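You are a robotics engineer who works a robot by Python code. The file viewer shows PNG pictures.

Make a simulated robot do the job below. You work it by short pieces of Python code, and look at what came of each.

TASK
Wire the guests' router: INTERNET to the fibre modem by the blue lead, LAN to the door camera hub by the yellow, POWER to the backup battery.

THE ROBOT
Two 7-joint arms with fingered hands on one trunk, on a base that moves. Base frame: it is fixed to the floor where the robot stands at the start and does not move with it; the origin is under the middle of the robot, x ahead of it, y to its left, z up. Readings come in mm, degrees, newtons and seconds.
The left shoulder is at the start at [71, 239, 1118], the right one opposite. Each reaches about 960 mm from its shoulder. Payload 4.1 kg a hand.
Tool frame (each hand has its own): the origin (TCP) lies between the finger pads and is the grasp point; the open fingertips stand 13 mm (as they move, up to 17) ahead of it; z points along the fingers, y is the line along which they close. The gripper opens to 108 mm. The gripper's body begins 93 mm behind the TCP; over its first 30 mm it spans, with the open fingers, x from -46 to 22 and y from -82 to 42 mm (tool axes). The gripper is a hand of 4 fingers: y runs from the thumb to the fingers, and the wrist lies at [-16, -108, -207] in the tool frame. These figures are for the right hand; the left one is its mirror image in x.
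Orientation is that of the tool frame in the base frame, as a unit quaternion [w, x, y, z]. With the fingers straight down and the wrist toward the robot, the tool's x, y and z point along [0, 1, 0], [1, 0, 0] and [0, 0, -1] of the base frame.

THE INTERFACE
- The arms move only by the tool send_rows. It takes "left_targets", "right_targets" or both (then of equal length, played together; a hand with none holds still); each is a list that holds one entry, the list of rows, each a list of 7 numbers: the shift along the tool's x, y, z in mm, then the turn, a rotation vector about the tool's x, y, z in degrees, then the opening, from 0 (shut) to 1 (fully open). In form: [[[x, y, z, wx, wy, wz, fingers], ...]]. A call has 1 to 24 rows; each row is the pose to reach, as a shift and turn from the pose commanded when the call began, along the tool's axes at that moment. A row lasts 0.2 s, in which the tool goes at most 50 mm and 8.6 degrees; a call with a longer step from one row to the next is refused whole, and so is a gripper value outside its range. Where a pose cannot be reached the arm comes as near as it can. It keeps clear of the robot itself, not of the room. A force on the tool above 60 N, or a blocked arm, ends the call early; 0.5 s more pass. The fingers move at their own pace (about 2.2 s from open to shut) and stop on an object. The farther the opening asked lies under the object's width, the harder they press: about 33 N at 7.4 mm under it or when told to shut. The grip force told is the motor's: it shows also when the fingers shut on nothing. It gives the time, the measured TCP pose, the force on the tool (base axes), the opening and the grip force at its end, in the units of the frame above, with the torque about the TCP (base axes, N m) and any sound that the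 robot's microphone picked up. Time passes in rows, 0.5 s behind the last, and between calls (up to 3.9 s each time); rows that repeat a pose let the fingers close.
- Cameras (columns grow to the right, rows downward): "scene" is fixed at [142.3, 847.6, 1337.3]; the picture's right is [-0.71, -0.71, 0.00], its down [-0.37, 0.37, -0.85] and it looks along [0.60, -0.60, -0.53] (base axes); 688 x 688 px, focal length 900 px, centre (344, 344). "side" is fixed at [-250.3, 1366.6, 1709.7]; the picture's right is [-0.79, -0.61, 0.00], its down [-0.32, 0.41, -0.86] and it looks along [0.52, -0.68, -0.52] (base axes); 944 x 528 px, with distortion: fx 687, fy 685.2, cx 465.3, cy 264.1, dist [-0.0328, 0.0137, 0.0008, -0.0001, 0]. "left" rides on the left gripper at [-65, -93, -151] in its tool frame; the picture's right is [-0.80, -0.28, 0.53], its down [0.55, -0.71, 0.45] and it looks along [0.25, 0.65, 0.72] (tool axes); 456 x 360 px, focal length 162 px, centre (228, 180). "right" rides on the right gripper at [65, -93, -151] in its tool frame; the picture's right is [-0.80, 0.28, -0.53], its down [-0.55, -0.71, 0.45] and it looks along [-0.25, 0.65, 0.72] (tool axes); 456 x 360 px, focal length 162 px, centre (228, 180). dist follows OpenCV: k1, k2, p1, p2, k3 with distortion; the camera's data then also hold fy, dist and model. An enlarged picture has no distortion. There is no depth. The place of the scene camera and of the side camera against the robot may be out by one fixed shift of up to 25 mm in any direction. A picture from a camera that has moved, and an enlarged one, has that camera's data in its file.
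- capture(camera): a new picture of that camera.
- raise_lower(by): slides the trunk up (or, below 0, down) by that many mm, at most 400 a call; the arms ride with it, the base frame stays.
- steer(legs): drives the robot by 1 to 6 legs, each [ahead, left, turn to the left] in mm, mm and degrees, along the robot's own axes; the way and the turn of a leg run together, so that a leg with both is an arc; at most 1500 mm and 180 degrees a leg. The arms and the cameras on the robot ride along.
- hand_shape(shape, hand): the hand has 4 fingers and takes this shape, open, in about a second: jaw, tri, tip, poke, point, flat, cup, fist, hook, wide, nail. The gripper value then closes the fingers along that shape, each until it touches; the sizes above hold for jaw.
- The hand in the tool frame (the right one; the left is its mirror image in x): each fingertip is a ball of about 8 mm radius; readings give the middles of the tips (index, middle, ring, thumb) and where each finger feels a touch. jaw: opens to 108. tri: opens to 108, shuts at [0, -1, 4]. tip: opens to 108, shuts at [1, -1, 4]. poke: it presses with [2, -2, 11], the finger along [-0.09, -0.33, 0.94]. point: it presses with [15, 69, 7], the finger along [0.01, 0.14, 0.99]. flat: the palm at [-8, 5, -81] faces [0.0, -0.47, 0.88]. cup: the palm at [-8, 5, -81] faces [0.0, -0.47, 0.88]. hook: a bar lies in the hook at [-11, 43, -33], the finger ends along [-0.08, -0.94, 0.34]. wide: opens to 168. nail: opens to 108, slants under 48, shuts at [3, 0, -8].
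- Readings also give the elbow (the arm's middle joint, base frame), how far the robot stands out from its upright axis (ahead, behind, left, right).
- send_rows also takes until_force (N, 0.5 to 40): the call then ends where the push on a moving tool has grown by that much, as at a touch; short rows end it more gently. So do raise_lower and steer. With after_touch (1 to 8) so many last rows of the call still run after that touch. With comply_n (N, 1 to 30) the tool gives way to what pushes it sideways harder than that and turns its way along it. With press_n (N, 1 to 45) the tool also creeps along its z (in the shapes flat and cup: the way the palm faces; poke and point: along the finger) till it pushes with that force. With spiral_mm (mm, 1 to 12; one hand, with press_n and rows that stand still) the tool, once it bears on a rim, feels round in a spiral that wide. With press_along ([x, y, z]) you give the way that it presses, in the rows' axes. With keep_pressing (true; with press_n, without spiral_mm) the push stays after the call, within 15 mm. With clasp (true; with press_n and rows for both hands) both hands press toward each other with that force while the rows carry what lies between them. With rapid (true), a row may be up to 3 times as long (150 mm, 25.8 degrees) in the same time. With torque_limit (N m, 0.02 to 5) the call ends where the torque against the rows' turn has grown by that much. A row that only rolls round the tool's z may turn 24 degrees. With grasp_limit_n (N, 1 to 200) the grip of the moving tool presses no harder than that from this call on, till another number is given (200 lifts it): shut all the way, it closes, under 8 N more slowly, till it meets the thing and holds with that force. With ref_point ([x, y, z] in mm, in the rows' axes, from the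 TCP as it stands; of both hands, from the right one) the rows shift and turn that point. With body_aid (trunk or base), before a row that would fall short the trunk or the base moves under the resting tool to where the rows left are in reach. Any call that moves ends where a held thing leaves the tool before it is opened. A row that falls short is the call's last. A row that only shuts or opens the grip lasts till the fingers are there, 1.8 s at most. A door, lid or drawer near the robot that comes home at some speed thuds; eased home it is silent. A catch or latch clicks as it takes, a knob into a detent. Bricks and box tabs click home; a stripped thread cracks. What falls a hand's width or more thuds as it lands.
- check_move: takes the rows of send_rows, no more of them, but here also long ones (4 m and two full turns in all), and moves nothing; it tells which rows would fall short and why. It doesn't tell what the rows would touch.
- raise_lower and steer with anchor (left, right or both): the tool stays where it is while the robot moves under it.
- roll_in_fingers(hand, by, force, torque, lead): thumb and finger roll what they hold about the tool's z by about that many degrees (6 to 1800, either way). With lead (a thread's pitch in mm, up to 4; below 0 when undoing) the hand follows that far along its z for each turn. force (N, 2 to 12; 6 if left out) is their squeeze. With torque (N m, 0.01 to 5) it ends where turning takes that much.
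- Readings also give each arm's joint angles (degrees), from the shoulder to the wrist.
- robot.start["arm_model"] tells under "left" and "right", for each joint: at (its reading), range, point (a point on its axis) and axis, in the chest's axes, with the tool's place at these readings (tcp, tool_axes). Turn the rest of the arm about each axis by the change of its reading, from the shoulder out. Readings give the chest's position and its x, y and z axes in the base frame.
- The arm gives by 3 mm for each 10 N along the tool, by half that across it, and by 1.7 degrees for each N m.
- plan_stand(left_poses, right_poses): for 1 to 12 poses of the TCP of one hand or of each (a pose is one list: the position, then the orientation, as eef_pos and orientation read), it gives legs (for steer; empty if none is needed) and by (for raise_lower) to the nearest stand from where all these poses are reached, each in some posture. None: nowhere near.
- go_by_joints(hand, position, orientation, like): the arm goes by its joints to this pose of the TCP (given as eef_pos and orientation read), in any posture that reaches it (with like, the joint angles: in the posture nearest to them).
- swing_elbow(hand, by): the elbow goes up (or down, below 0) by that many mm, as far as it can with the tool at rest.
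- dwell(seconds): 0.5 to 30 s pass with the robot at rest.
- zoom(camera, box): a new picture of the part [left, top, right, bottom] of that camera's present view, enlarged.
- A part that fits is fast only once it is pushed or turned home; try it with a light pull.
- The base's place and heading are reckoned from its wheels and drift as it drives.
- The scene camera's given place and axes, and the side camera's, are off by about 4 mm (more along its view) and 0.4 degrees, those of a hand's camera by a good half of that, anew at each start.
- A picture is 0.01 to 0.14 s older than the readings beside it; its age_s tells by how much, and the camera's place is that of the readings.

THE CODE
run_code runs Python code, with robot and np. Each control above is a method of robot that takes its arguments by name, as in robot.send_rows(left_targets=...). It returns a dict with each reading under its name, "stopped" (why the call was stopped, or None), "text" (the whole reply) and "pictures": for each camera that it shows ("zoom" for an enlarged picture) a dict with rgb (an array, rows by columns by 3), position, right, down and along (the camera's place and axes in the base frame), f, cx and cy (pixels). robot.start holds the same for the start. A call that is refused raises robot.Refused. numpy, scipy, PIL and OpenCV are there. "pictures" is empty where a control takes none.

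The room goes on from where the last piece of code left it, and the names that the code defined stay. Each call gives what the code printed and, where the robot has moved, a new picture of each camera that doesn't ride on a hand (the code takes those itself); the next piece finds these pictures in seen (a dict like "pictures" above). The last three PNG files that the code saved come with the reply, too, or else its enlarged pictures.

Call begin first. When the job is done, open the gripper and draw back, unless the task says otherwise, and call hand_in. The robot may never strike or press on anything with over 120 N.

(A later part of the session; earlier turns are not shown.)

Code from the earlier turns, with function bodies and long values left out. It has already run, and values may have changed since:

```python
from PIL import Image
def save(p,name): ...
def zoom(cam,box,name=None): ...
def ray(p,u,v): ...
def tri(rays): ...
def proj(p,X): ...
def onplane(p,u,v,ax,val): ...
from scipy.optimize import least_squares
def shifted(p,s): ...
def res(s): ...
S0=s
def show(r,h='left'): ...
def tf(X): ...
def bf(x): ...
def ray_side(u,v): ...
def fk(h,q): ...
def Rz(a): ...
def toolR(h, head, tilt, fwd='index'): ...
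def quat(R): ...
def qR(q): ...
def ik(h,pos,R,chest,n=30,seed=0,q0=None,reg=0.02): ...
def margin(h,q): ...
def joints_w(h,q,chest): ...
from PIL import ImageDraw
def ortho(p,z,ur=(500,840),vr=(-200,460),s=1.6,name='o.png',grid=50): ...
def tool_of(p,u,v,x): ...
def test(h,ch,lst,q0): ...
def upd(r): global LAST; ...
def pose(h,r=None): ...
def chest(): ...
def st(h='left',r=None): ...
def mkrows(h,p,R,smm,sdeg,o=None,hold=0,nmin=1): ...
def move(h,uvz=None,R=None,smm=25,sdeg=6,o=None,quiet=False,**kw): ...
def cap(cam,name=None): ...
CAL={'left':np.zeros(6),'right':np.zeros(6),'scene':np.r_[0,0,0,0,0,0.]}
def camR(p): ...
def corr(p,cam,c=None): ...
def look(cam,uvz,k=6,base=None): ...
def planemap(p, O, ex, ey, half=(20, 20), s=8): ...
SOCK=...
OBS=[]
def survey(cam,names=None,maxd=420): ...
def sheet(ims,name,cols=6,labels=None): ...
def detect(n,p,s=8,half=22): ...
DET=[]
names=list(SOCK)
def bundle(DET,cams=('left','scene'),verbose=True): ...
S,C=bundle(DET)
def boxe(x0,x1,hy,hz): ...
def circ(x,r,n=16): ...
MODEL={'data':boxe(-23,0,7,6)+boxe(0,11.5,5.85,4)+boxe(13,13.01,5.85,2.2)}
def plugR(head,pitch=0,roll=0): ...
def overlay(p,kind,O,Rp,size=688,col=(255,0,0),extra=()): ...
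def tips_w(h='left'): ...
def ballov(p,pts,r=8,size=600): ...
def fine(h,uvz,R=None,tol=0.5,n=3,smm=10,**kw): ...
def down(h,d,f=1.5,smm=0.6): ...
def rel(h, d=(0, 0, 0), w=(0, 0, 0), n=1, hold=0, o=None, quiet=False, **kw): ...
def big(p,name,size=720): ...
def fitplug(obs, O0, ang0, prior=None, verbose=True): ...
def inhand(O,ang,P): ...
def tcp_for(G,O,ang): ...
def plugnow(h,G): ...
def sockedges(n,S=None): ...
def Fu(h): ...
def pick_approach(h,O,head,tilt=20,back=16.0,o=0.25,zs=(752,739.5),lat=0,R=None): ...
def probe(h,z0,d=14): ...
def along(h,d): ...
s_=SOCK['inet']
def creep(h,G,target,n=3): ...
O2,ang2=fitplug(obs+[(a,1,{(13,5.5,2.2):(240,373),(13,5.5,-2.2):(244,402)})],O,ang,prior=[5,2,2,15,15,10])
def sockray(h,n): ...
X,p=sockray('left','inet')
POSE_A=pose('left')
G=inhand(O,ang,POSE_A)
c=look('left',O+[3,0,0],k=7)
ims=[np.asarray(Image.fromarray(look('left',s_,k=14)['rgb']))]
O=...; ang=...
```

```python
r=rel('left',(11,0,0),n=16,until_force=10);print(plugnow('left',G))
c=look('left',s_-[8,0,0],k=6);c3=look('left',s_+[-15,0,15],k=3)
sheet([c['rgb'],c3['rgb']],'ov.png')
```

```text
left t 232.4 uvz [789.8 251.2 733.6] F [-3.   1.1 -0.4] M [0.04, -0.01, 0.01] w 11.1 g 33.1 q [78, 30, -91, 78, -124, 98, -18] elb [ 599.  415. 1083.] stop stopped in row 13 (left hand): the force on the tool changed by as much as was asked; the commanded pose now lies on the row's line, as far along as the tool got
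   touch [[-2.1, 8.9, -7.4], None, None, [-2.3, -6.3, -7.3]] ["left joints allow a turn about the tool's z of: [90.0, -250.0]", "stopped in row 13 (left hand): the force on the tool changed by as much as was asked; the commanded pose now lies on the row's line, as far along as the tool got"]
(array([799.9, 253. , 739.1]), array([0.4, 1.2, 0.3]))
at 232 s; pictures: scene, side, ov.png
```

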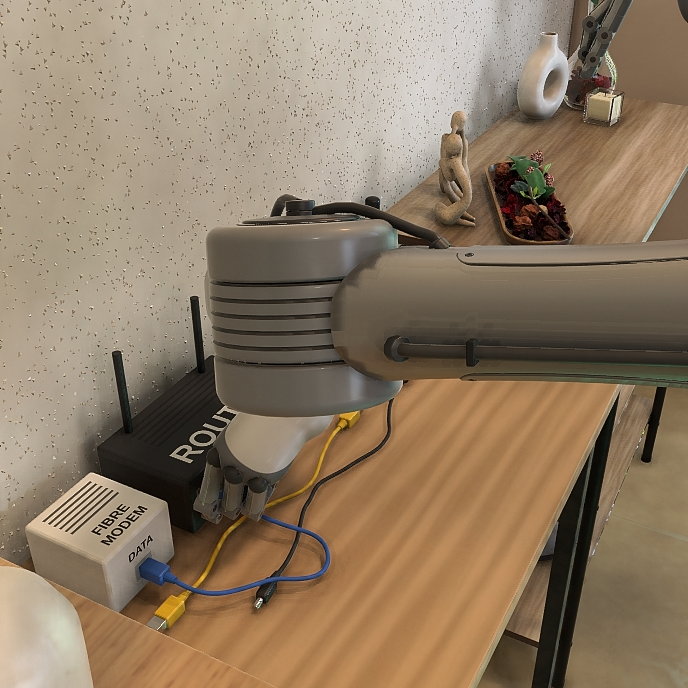

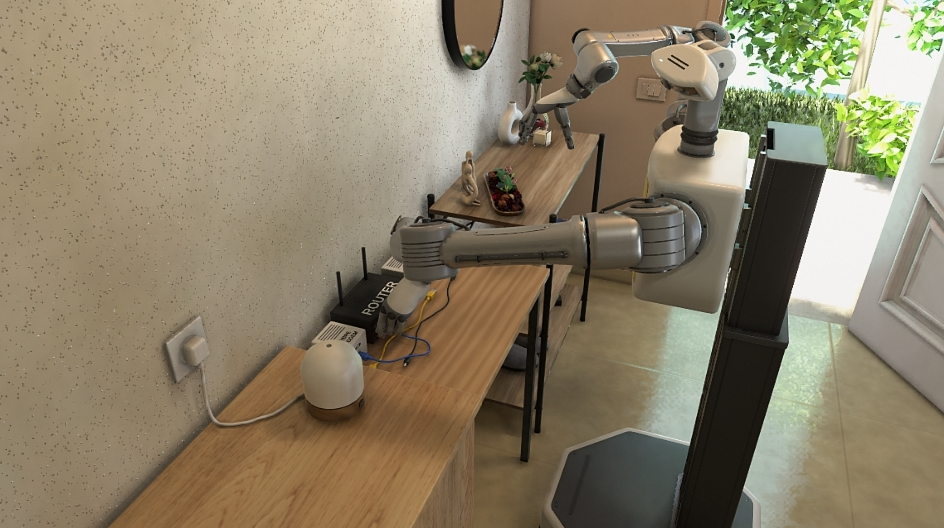

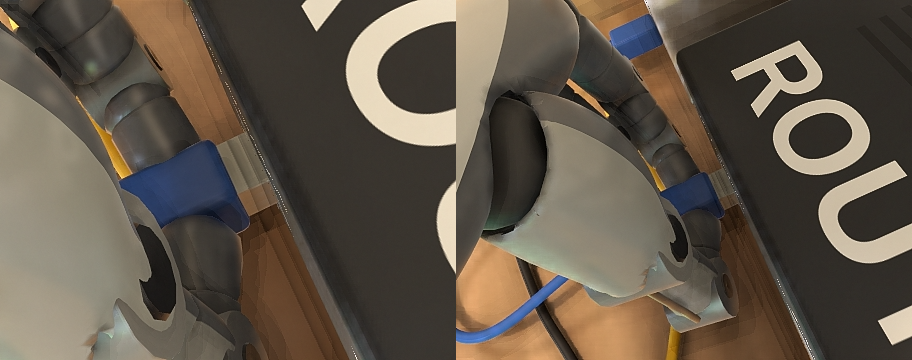

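```python
r=rel('left',(11,0.5,0.8),n=16,until_force=15);print(plugnow('left',G))
c=look('left',s_-[8,0,0],k=6);c3=look('left',s_+[-15,0,15],k=3)
sheet([c['rgb'],c3['rgb']],'ov.png')
```

```text
left t 236.1 uvz [796.4 251.4 734.6] F [-14.4   0.5   0. ] M [-0.03, -0.1, 0.05] w 11.1 g 33.2 q [78, 30, -91, 76, -124, 97, -20] elb [ 599.  410. 1082.] stop None
   touch [[-2.0, 8.2, -6.2], None, None, [-1.7, -5.7, -8.4]] ["left joints allow a turn about the tool's z of: [90.0, -250.0]", 'heard: snap']
(array([806.5, 253.1, 740. ]), array([0.4, 1.1, 0.2]))
at 236 s; pictures: scene, side, ov.png
```

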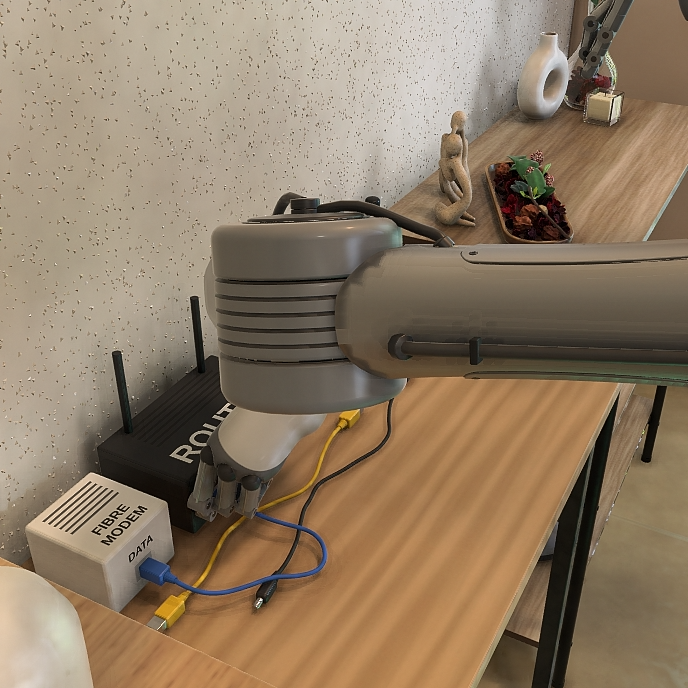

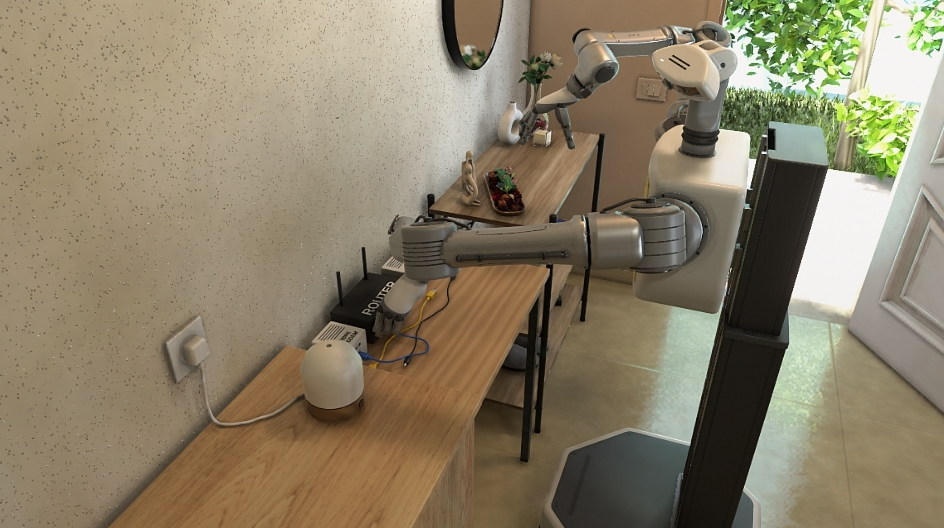

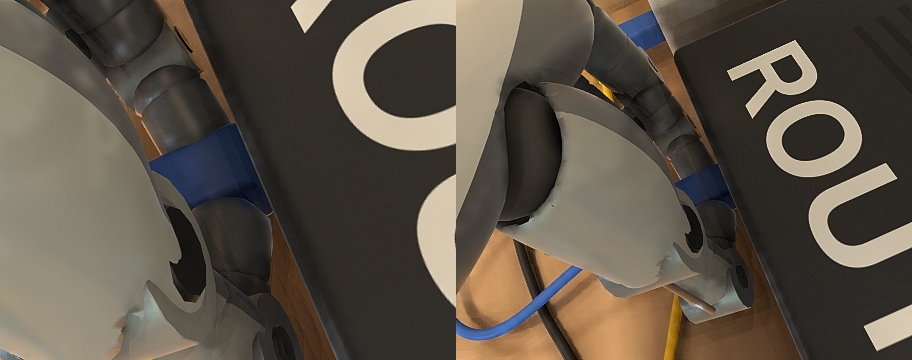

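```python
def tug_release(h,pull=2.5,o=0.22):
    for i in range(14):
        f=Fu(h)[0]
        if f>pull: break
        rel(h,(-float(np.clip((pull-f)*0.25,0.7,2.5)),0,0),n=2,hold=2,quiet=True);print(tf(pose(h)[0]),Fu(h))
    rel(h,(1.2,0,0),n=2,hold=1,quiet=True)
    rel(h,o=o,hold=2)
    rel(h,(-12,0,35),n=5,until_force=5)
tug_release('left')
move('left',[720,120,800],toolR('left',-60,15))
a=look('scene',[790,300,740],k=4);save(a,'p2.png')
```

```text
[796.3 251.3 734.7] [-9.4  0.5 -0.2]
[796.1 251.4 734.7] [-2.5  1.5  0. ]
[794.9 250.5 735.3] [ 1.5  1.4 -0.1]
[794.7 250.8 735.2] [ 2.5 -0.5 -0.4]
left t 243.9 uvz [794.8 250.6 734.8] F [ 0.3 -0.4 -0.2] M [0.02, -0.02, 0.0] w 24.1 g 0.1 q [78, 30, -91, 77, -124, 97, -19] elb [ 596.  412. 1081.] stop None
   touch None ["left joints allow a turn about the tool's z of: [90.0, -250.0]"]
left t 245.8 uvz [782.6 251.5 770.6] F [0.3 0.1 0.1] M [-0.01, -0.04, 0.03] w 24.0 g 0.0 q [80, 33, -90, 83, -122, 100, -18] elb [ 599.  421. 1105.] stop None
   touch None ["left joints allow a turn about the tool's z of: [100.0, -250.0]"]
left t 248.3 uvz [719.4 119.7 799.7] F [-0.4  0.   0.2] M [0.03, -0.01, 0.05] w 24.0 g 0.1 q [89, 34, -95, 106, -132, 80, -45] elb [ 602.  419. 1160.] stop None
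    err 0.7 mm 0.6 deg
at 248 s; pictures: scene, side, p2.png
```

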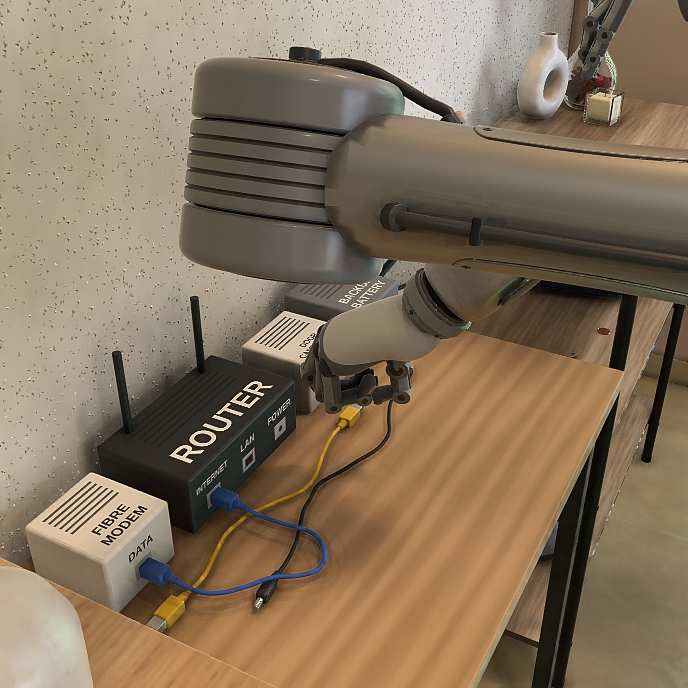

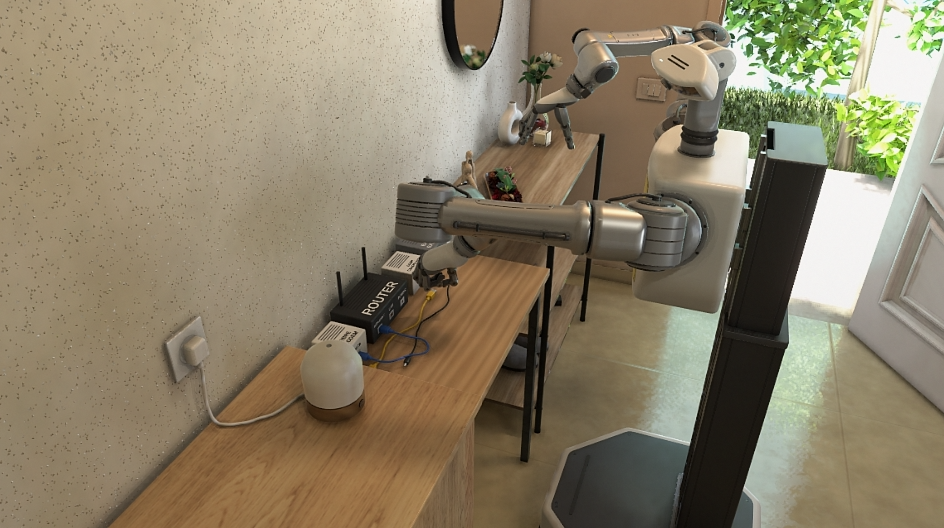

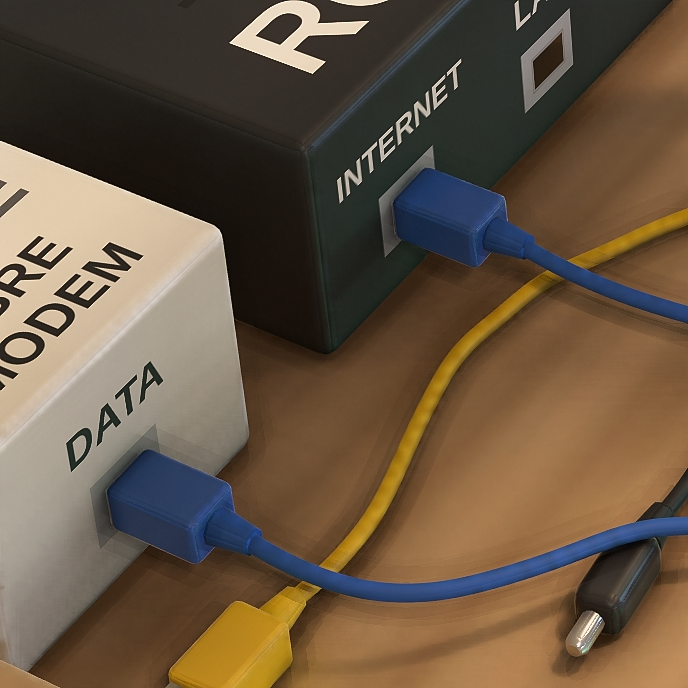

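```python
move('left',[620,60,790],toolR('left',20,10),o=0.2,quiet=True)
move('left',[620,80,770],toolR('left',100,0))
p_,R_=pose('left')
a=look('scene',tf(p_+R_@[0,10,-40]),k=4)
def toolgrid(p,x,name):
    im=planemap(corr(p,'scene'),tf(p_+R_@[x,0,-45]),tf(R_@[0,1,0]),tf(R_@[0,0,-1]),(80,60),5)
    im=Image.fromarray(im);d=ImageDraw.Draw(im,'RGBA')
    for y in range(-80,81,10): d.line([(y+80)*5,0,(y+80)*5,600],fill=(255,255,0,90));d.text(((y+80)*5+2,2),str(y),fill=(255,0,0))
    for z in range(-100,11,10): d.line([0,(z+105)*5,800,(z+105)*5],fill=(255,255,0,90));d.text((2,(z+105)*5),str(z),fill=(255,0,0))
    im.save(name)
toolgrid(a,-14,'g.png')
a=look('scene',[745,-50,723],k=10);save(a,'p2.png')
```

```text
left t 254.7 uvz [621.3  79.9 769.8] F [ 0.   0.8 -1. ] M [0.0, -0.02, 0.03] w 23.1 g 0.1 q [77, 25, -89, 72, -60, 83, 64] elb [ 599.  381. 1065.] stop None
    err 1.3 mm 0.6 deg
at 255 s; pictures: scene, side, g.png, p2.png
```

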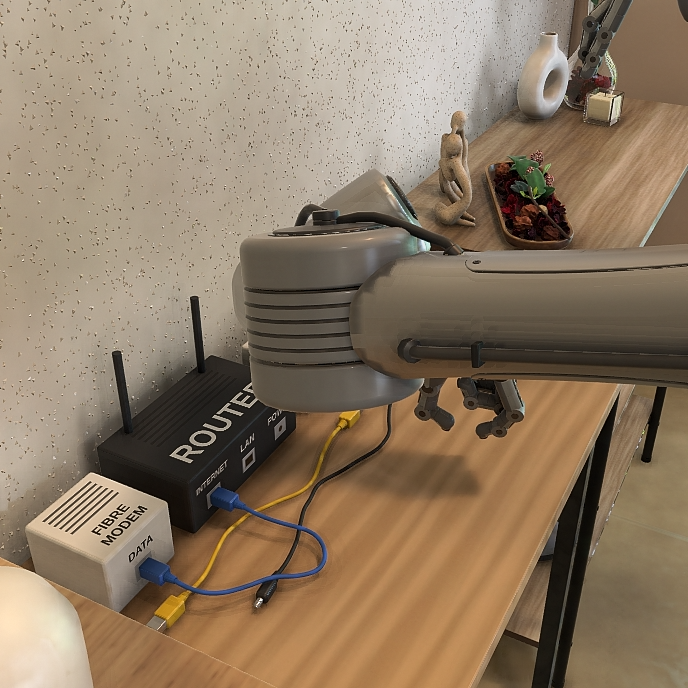

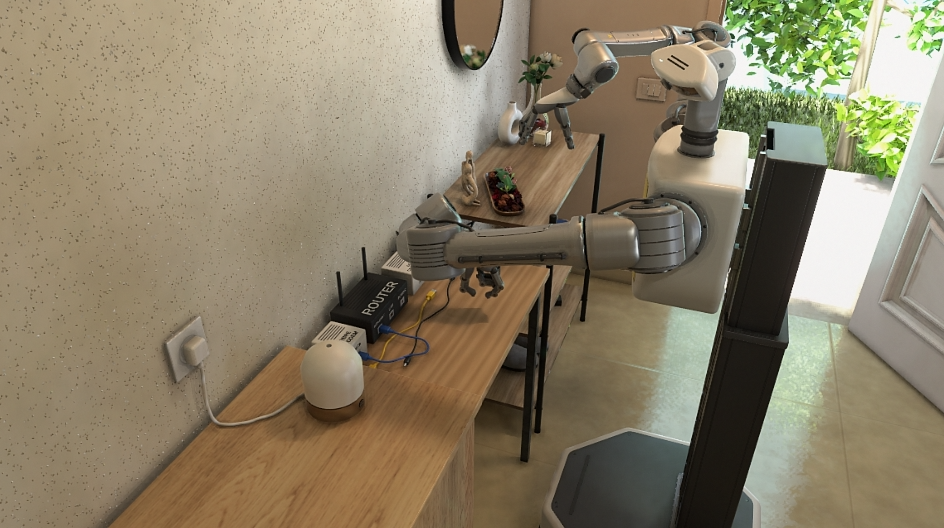

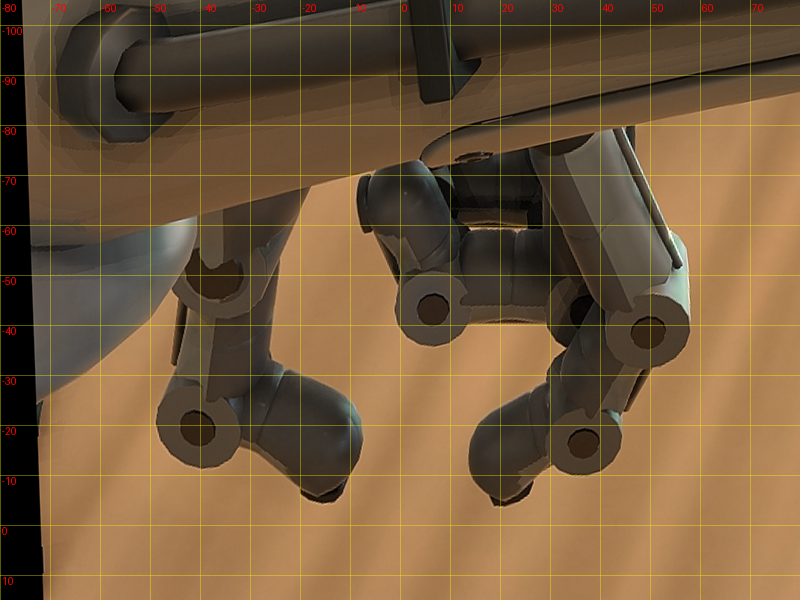

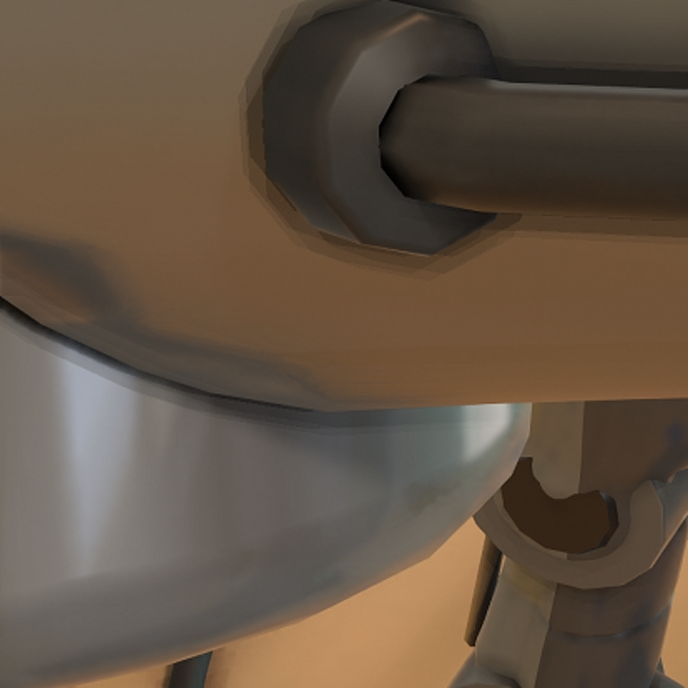

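```python
move('left',[650,130,830],toolR('left',-10,20),quiet=True)
move('right',[520,-300,1080],quiet=True)
r=upd(robot.steer(legs=[[15,-90,0]]));print(r['robot x, y, heading'],tf(r['chest position']),r['stopped']);st()
OBS_old=OBS;OBS=[]
for P,hd,tl in [([720,150,795],0,25),([720,10,795],0,25),([710,-100,795],-10,25),([700,-20,800],-45,20),([720,-30,790],-90,0),([720,150,790],-90,0),([700,170,795],-40,30)]:
    move('left',P,toolR('left',hd,tl),quiet=True);survey('left',['lan','power','hub','bat'],maxd=330)
st()
ims=[planemap(corr(p,p['cam']),SOCK[n],[0,-1,0],[0,0,1],(22,22),4) for n,p in OBS]
sheet(ims,'sv.png',labels=[f'{i} {n} {p["cam"]}' for i,(n,p) in enumerate(OBS)])
```

```text
right t 260.8 uvz [ 517.7 -299.  1082.4] F [0.4 0.3 0.5] M [-0.01, 0.0, 0.0] w 107.7 g 0.0 q [75, 130, -63, 131, -76, 56, -154] elb [ 112. -467. 1292.] stop None
    err 3.5 mm 0.0 deg
[141.5, 54.0, 16.4] [ 154.     9.4 1125.3] None
left t 262.6 uvz [663.8  40.3 830.8] F [ 0.6  1.  -0.2] M [0.0, 0.05, -0.04] w 23.1 g 0.0 q [102, 20, -105, 102, -101, 94, 8] elb [ 620.  212. 1215.] stop None
left t 276.1 uvz [700.6 171.1 795.8] F [0.3 0.  0.1] M [0.02, -0.01, 0.01] w 23.1 g 0.1 q [91, 48, -109, 126, -145, 83, -7] elb [ 583.  406. 1190.] stop None
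at 276 s; pictures: scene, side, sv.png
```

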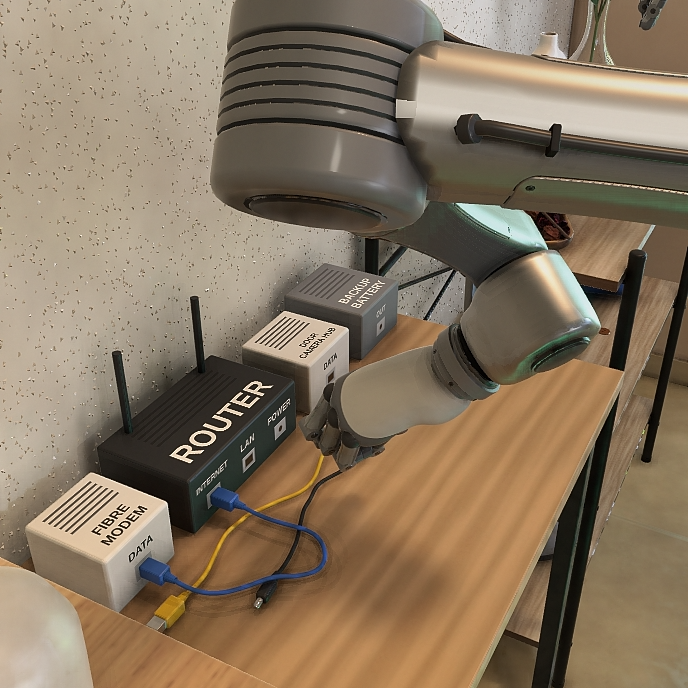

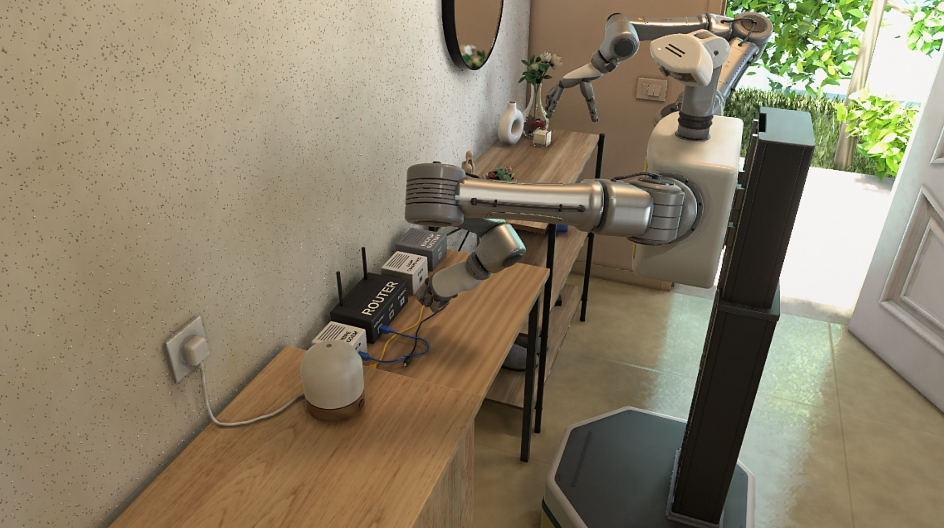

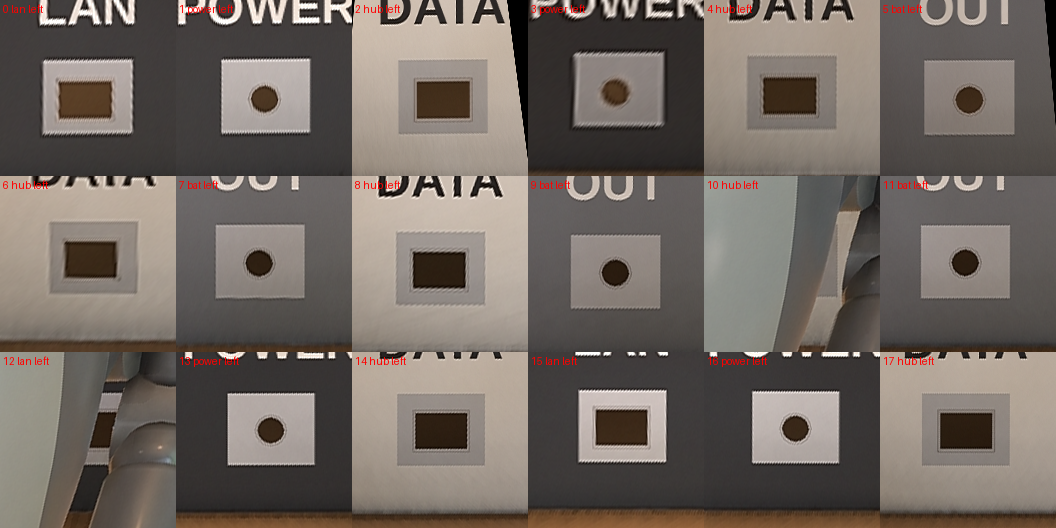

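```python
DET2=[(n,p,detect(n,p)) for i,(n,p) in enumerate(OBS) if i not in(10,12)]
DET2=[d for d in DET2 if d[2] is not None]
def reg(DET2):
    def T(x,s): return s+np.array([x[0]-np.radians(x[3])*(s[1]-40),x[1],x[2]])
    def f(x):
        o=[]
        for n,p,uv in DET2:
            q=corr(p,p['cam']);X=bf(T(x,SOCK[n]));o+=list((proj(q,X)-uv)/q['f']*((X-q['position'])@q['along']))
        return np.r_[o,x[2]*2]
    o=least_squares(f,np.zeros(4));print(np.round(o.x,2).tolist(),o.fun);return o.x,T
x,T=reg(DET2)
for n in SOCK: SOCK[n]=T(x,SOCK[n])
for n in ['lan','power','hub','bat']:
    R_=[ray(corr(p,'left'),*uv) for m,p,uv in DET2 if m==n];print(n,SOCK[n],tf(tri(R_)[0]))
S0=S0+bf([x[0],x[1],0])
a=look('scene',[745,-50,723],k=10)
move('left',[735,-25,760],toolR('left',-83,15),o=0.19)
c=look('left',[745,-52,723],k=8);big(c,'p1.png')
a=look('scene',[745,-50,723],k=10);save(a,'p2.png')
```

```text
[-0.18, -0.26, 0.28, -0.27] [ 1.2 -1.5  0.9 -1.4  1.  -0.5  0.4 -0.9  0.5 -0.4  0.7  0.1 -0.4  0.4
  0.4  1.4  0.  -0.9  0.8 -0.6  1.2 -0.  -0.3  1.7  0.5  1.5 -0.9  1.2
 -1.   1.1 -0.3  1.4  0.6]
lan [805.4 193.6 741.2] [802.3 190.7 745.8]
power [805.2 133.6 741.2] [804.2 132.2 743. ]
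hub [805.4  23.1 740.9] [805.2  22.9 741.5]
bat [ 805.7 -107.7  740.2] [ 804.9 -107.   741.7]
left t 278.4 uvz [735.3 -28.2 761. ] F [ 0.8 -0.2  0.4] M [-0.01, 0.0, 0.0] w 19.9 g 0.1 q [98, 26, -111, 101, -135, 54, -48] elb [ 621.  260. 1200.] stop None
    err 3.4 mm 0.3 deg
at 278 s; pictures: scene, side, p1.png, p2.png
```

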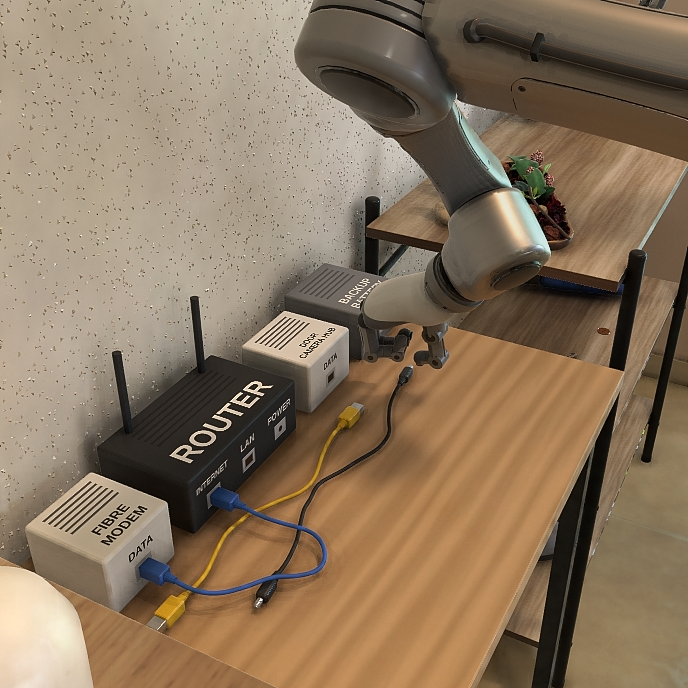

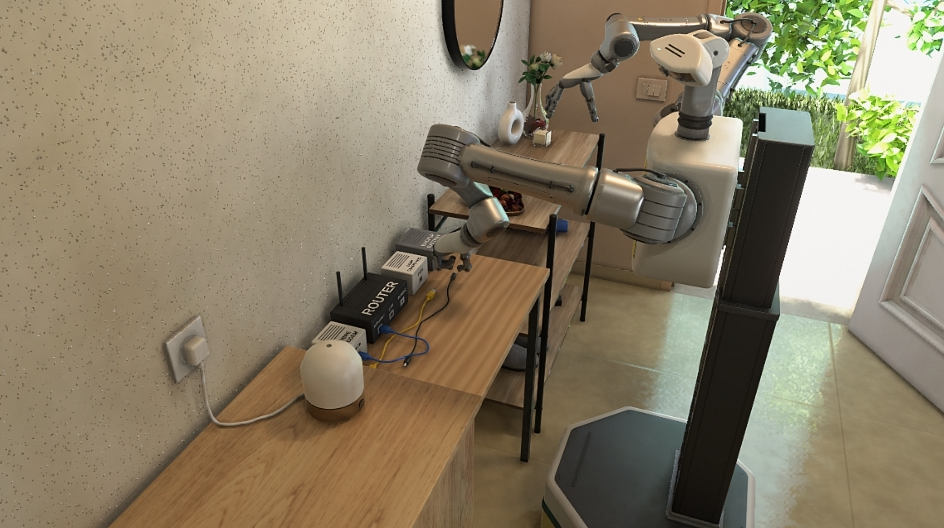

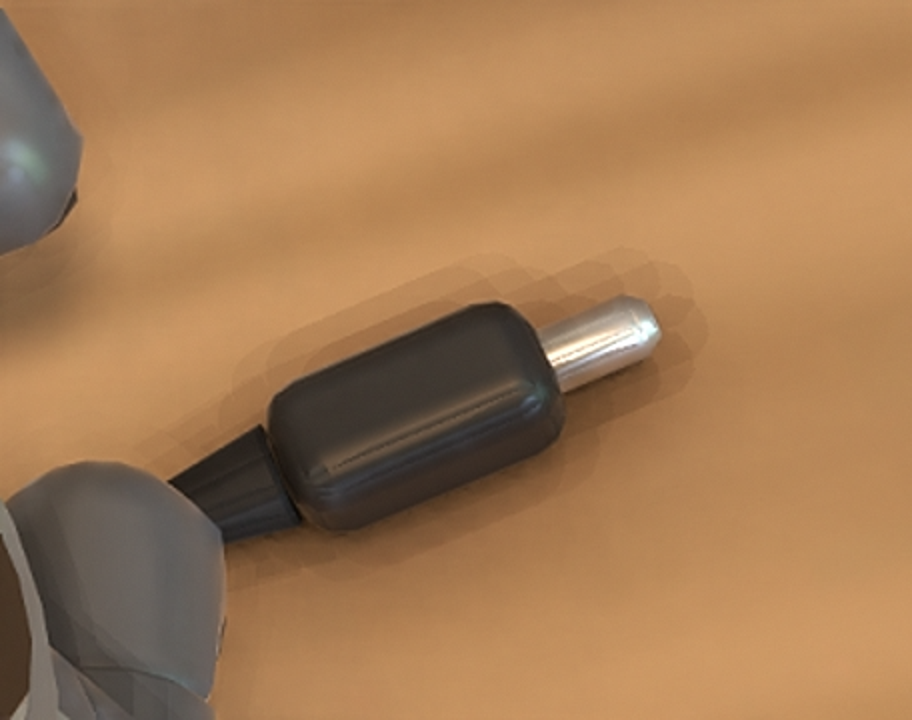

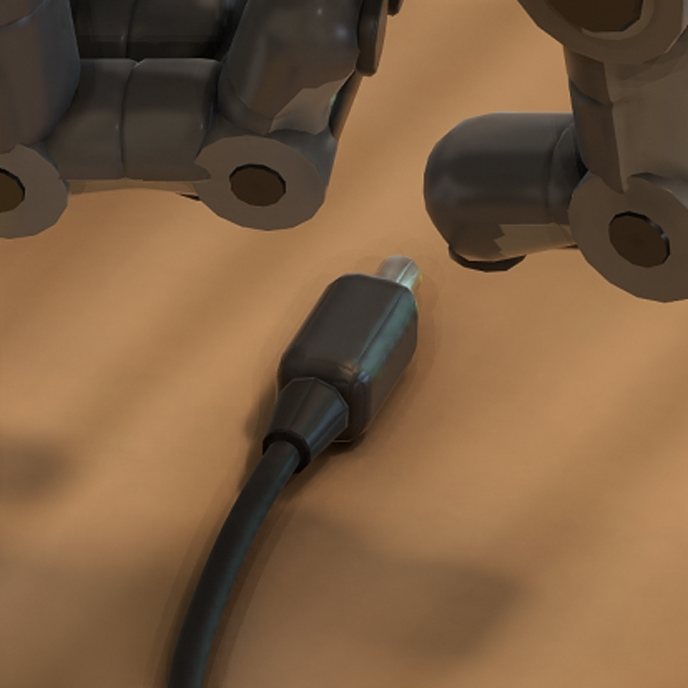

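```python
S0_old=S0-bf([x[0],x[1],0])
def corr_old(p,cam,c):
    q=corr(p,cam,c)
    if cam=='scene': q['position']=q['position']-S0+S0_old
    return q
def Tr(t,s): return s+np.array([t[0]-np.radians(t[3])*(s[1]-40),t[1],t[2]])
def f(y,parts=False):
    S={n:y[3*i:3*i+3] for i,n in enumerate(names)};C={'left':y[18:24],'scene':y[24:30]};t=y[30:34];o=[]
    for k,D in enumerate((DET,DET2)):
        for n,p,uv in D:
            q=corr_old(p,p['cam'],C[p['cam']]);X=bf(Tr(t,S[n]) if k else S[n])
            o+=list((proj(q,X)-uv)/q['f']*((X-q['position'])@q['along'])/(0.15 if p['cam']=='scene' else 0.5))
    o+=list(C['left'][:3]/2.5)+list(C['left'][3:]/0.3)+list(C['scene'][:3]/10)+list(C['scene'][3:]/0.6)+[t[2]/0.3]
    # spacing on the router is even, all sockets at one height
    o+=[(S[n][2]-S['lan'][2])/0.4 for n in names]
    return np.array(o)
y0=np.r_[np.concatenate([S[n] for n in names]),CAL['left'],CAL['scene'],0,0,0,0]
o=least_squares(f,y0);sd=np.sqrt(np.diag(np.linalg.inv(o.jac.T@o.jac)))
for i,n in enumerate(names):print(n,o.x[3*i:3*i+3],Tr(o.x[30:34],o.x[3*i:3*i+3]))
print(np.round(o.x[18:],2).tolist(),np.round(sd[18:24],2).tolist(),'cost',o.cost,(f(y0)**2).sum()/2)
print(o.fun[:2*(len(DET)+len(DET2))]*0.5)
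YB=o.x
```

```text
modem [804.6 358.2 741.8] [805.4 357.8 742.1]
inet [804.7 253.  741.8] [805.3 252.5 742.1]
lan [804.7 193.  741.9] [805.2 192.5 742.1]
power [804.8 133.  742. ] [805.1 132.5 742.2]
hub [805.1  22.8 742. ] [805.1  22.3 742.2]
bat [ 805.4 -107.5  741.8] [ 805.2 -107.9  742.1]
[-0.96, -0.33, 1.34, -0.07, 0.18, -0.01, -0.65, 0.02, 0.35, 0.07, 0.1, 0.05, 0.11, -0.43, 0.24, -0.12] [0.57, 0.64, 0.53, 0.11, 0.11, 0.09] cost 57.94480824042227 86.72699300364306
[-0.1 -0.1  0.  -0.   0.1  0.1  0.1  0.1 -0.1 -0.  -0.  -0.1 -0.4  0.3
 -0.4  0.4  0.2 -0.6  0.  -1.  -0.3  0.4 -0.   0.6  0.   0.6  0.1  0.6
  0.2 -0.3  0.2 -0.2  0.1 -0.4  0.1 -0.4  0.4 -0.3  0.1  0.4 -0.3  0.1
 -1.  -0.2 -0.2  0.3  0.3  0.2  0.3  0.1  0.5 -0.2 -0.7 -0.7 -0.8 -0.7
 -0.9 -0.7  0.4 -0.1  0.4 -0.1  0.4 -0.1  0.5 -0.  -0.5  0.2 -0.8  0.4
 -1.   0.3  1.1 -1.   0.9 -0.8  0.8 -0.3  0.3 -0.5  0.2 -0.4 -0.  -0.3
 -0.6  0.3 -0.3  0.9  0.1 -1.1  0.4 -1.   0.5 -0.4  0.   1.   0.4  0.9
 -0.4  1.2 -0.4  1.2 -0.1  1.3]
at 278 s; pictures: none, as the robot has not moved
```

```python
CAL['left']=YB[18:24].copy();CAL['scene']=YB[24:30].copy();S0=S0_old+bf([YB[30]+0.2,YB[31],YB[32]])
for i,n in enumerate(names): SOCK[n]=Tr(YB[30:34],YB[3*i:3*i+3])
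TZ=718.7
print('tip',tf(tri([ray(corr(c,'left'),657/2,324/2),ray(corr(a,'scene'),404,268)])[0]))
print('rear',tf(tri([ray(corr(c,'left'),286/2,473/2),ray(corr(a,'scene'),314,408)])[0]))
MODEL['pow']=boxe(-22,0,5.5,5.5)+circ(0,2.6)+circ(8,2.6)+circ(9,1.6)+[(np.array([-30.,0,0]),np.array([12.,0,0]))]
O,ang=fitplug([(c,2,{(9,0,0):(657,324),(-22,0,0):(286,473)}),(a,1,{(9,0,0):(404,268),(-22,0,0):(314,408)})],[745,-57,724],[-83,0,0],prior=[10,10,2,10,2,.1])
sheet([overlay(a,'pow',O,plugR(*ang),600),overlay(c,'pow',O,plugR(*ang),600)],'ov.png')
```

```text
tip [743.5 -68.3 724.2]
rear [740.4 -35.6 724.4]
O [742.3 -58.4 724.6] head,pitch,roll [-85.7   1.7   0. ] sd [0.1 0.1 0.2 0.4 0.6 0.1] res [-6.5 -3.   2.6 -5.4  4.7  3.1  3.8  1.6 -0.3 -0.1  0.3 -0.3  0.9  0. ]
at 278 s; pictures: ov.png
```

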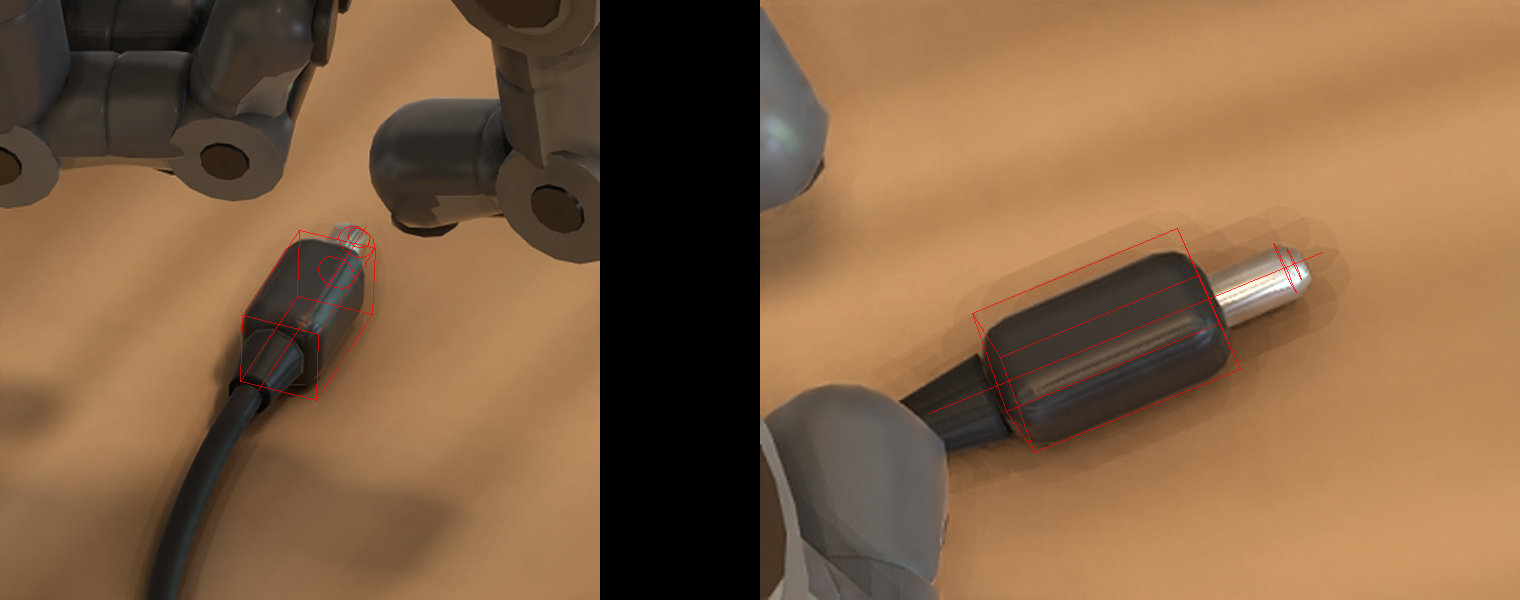

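```python
MODEL['pow']=boxe(-22,0,5.5,5.5)+circ(0,2.7)+circ(9.3,2.7)+circ(10.7,1.6)+[(np.array([-30.,0,0]),np.array([13.,0,0]))]
O=np.array([742.3,-57.8,724.3]);ang=np.array([-85,0,0.])
pick_approach('left',O,ang[0],tilt=15,back=12,o=0.19,zs=(742,726.5))
def grab(h):
    rel(h,hold=3,press_n=3,press_along=along(h,[0,0,-1]),quiet=True)
    rel(h,o=0,hold=6,press_n=3,press_along=along(h,[0,0,-1]),grasp_limit_n=8)
    rel(h,o=0,hold=4,grasp_limit_n=20)
c0=look('left',O,k=6)
grab('left')
c=look('left',O,k=6);sheet([overlay(c0,'pow',O,plugR(*ang),500),overlay(c,'pow',O,plugR(*ang),500)],'ov.png')
```

```text
left t 281.0 uvz [740.3 -46.3 726.4] F [ 0.2 -0.3  0. ] M [0.01, 0.02, 0.0] w 19.9 g 0.1 q [95, 22, -112, 95, -138, 52, -48] elb [ 623.  239. 1169.] stop None
    iters 2 err [-0.9 -0.4 -0.1] rot [-0.13, -0.03, 0.03]
left t 284.1 uvz [739.6 -46.9 720.1] F [ 0.4 -0.   0.8] M [0.01, 0.02, 0.03] w 20.3 g 0.0 q [94, 22, -112, 95, -138, 52, -48] elb [ 624.  239. 1163.] stop stopped in row 13 (left hand): the force on the tool changed by as much as was asked; the commanded pose now lies on the row's line, as far along as the tool got
   touch None
xy err [1.6 1.1 0. ]
left t 284.5 uvz [741.8 -46.  720. ] F [-0.4 -0.6  0.7] M [0.02, -0.02, 0.03] w 20.3 g 0.0 q [94, 22, -112, 94, -138, 51, -48] elb [ 625.  241. 1165.] stop None
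   touch [[2.5, 13.5, 0.6], None, None, None] ["left joints allow a turn about the tool's z of: [170.0, -290.0]"]
left t 287.7 uvz [742.6 -45.3 719.8] F [-0.5 -0.6  2.8] M [-0.01, 0.0, -0.01] w 10.1 g 8.3 q [94, 22, -112, 94, -138, 51, -48] elb [ 626.  237. 1165.] stop None
   touch [[-1.4, 5.3, -5.8], None, None, [-1.2, -5.0, -8.8]] ["left joints allow a turn about the tool's z of: [170.0, -290.0]"]
left t 289.2 uvz [742.5 -45.1 719.8] F [-0.2 -0.1  3.3] M [-0.0, 0.02, 0.01] w 8.1 g 20.1 q [94, 22, -112, 94, -138, 51, -48] elb [ 626.  237. 1165.] stop None
   touch [[-1.9, 5.8, -6.7], None, None, [-0.3, -5.6, -6.3]] ["left joints allow a turn about the tool's z of: [170.0, -290.0]"]
at 289 s; pictures: scene, side, ov.png
```

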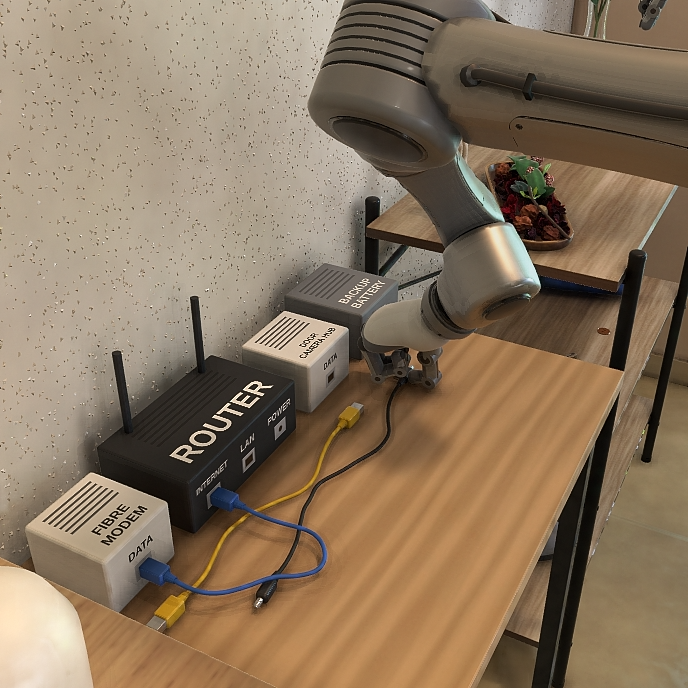

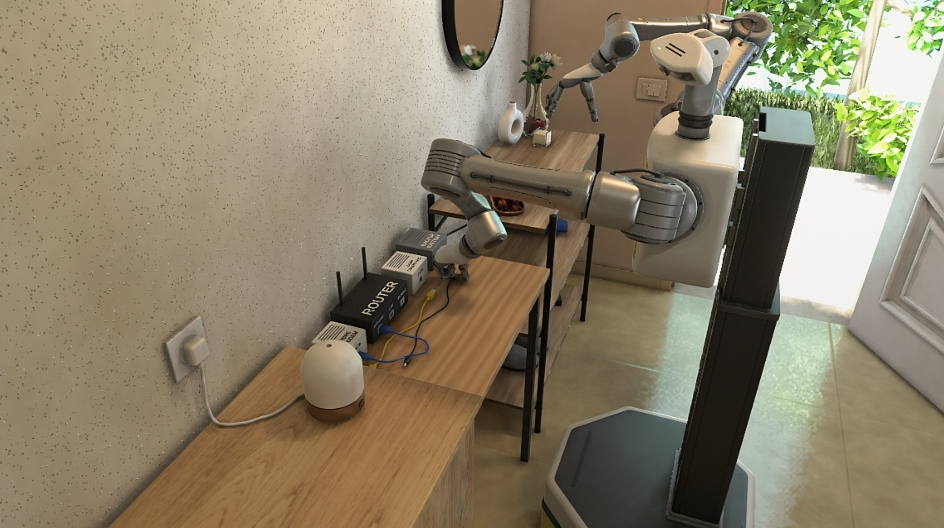

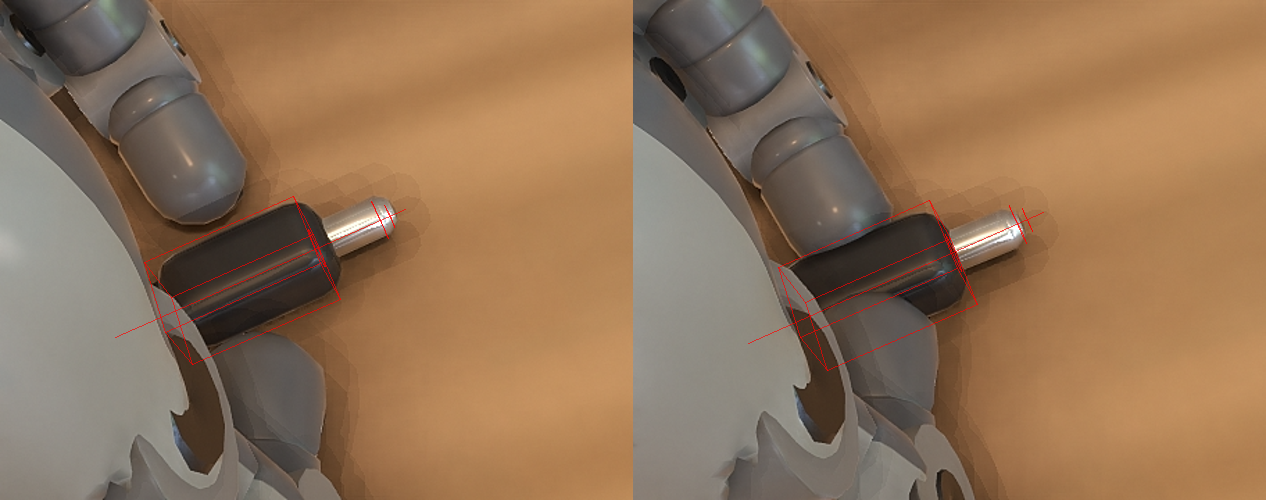

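```python
G=inhand(O,ang,pose('left'))
rel('left',(-4,0,22),n=5,hold=1,quiet=True);rel('left',hold=2,grasp_limit_n=200)
move('left',*tcp_for(G,[690,-160,748],[-95,0,0]),smm=8,until_force=4)
move('left',*tcp_for(G,[590,-175,750],[-105,0,0]),smm=8,until_force=4)
s=cap('scene');ortho(corr(s,'scene'),TZ+5,name='o.png')
```

```text
left t 292.0 uvz [738.4 -45.6 739.7] F [ 0.1  0.9 -0.6] M [0.01, -0.0, -0.03] w 7.8 g 14.9 q [96, 23, -112, 97, -137, 52, -48] elb [ 624.  246. 1180.] stop None
   touch [[-3.1, 5.9, -8.5], None, None, [-1.0, -6.0, -7.5]] ["left joints allow a turn about the tool's z of: [180.0, -290.0]"]
left t 296.9 uvz [ 692.5 -149.7  743.2] F [0.2 0.1 0.7] M [0.03, 0.02, -0.02] w 7.7 g 15.1 q [98, 12, -108, 92, -133, 52, -54] elb [ 617.  174. 1172.] stop None
    err 2.2 mm 0.5 deg
left t 301.4 uvz [ 593.6 -162.4  746.6] F [ 0.3  0.2 -1.6] M [0.0, 0.01, -0.06] w 7.3 g 14.9 q [100, 10, -106, 106, -142, 58, -48] elb [ 612.  152. 1175.] stop None
    err 1.6 mm 0.4 deg
at 301 s; pictures: scene, side, o.png
```

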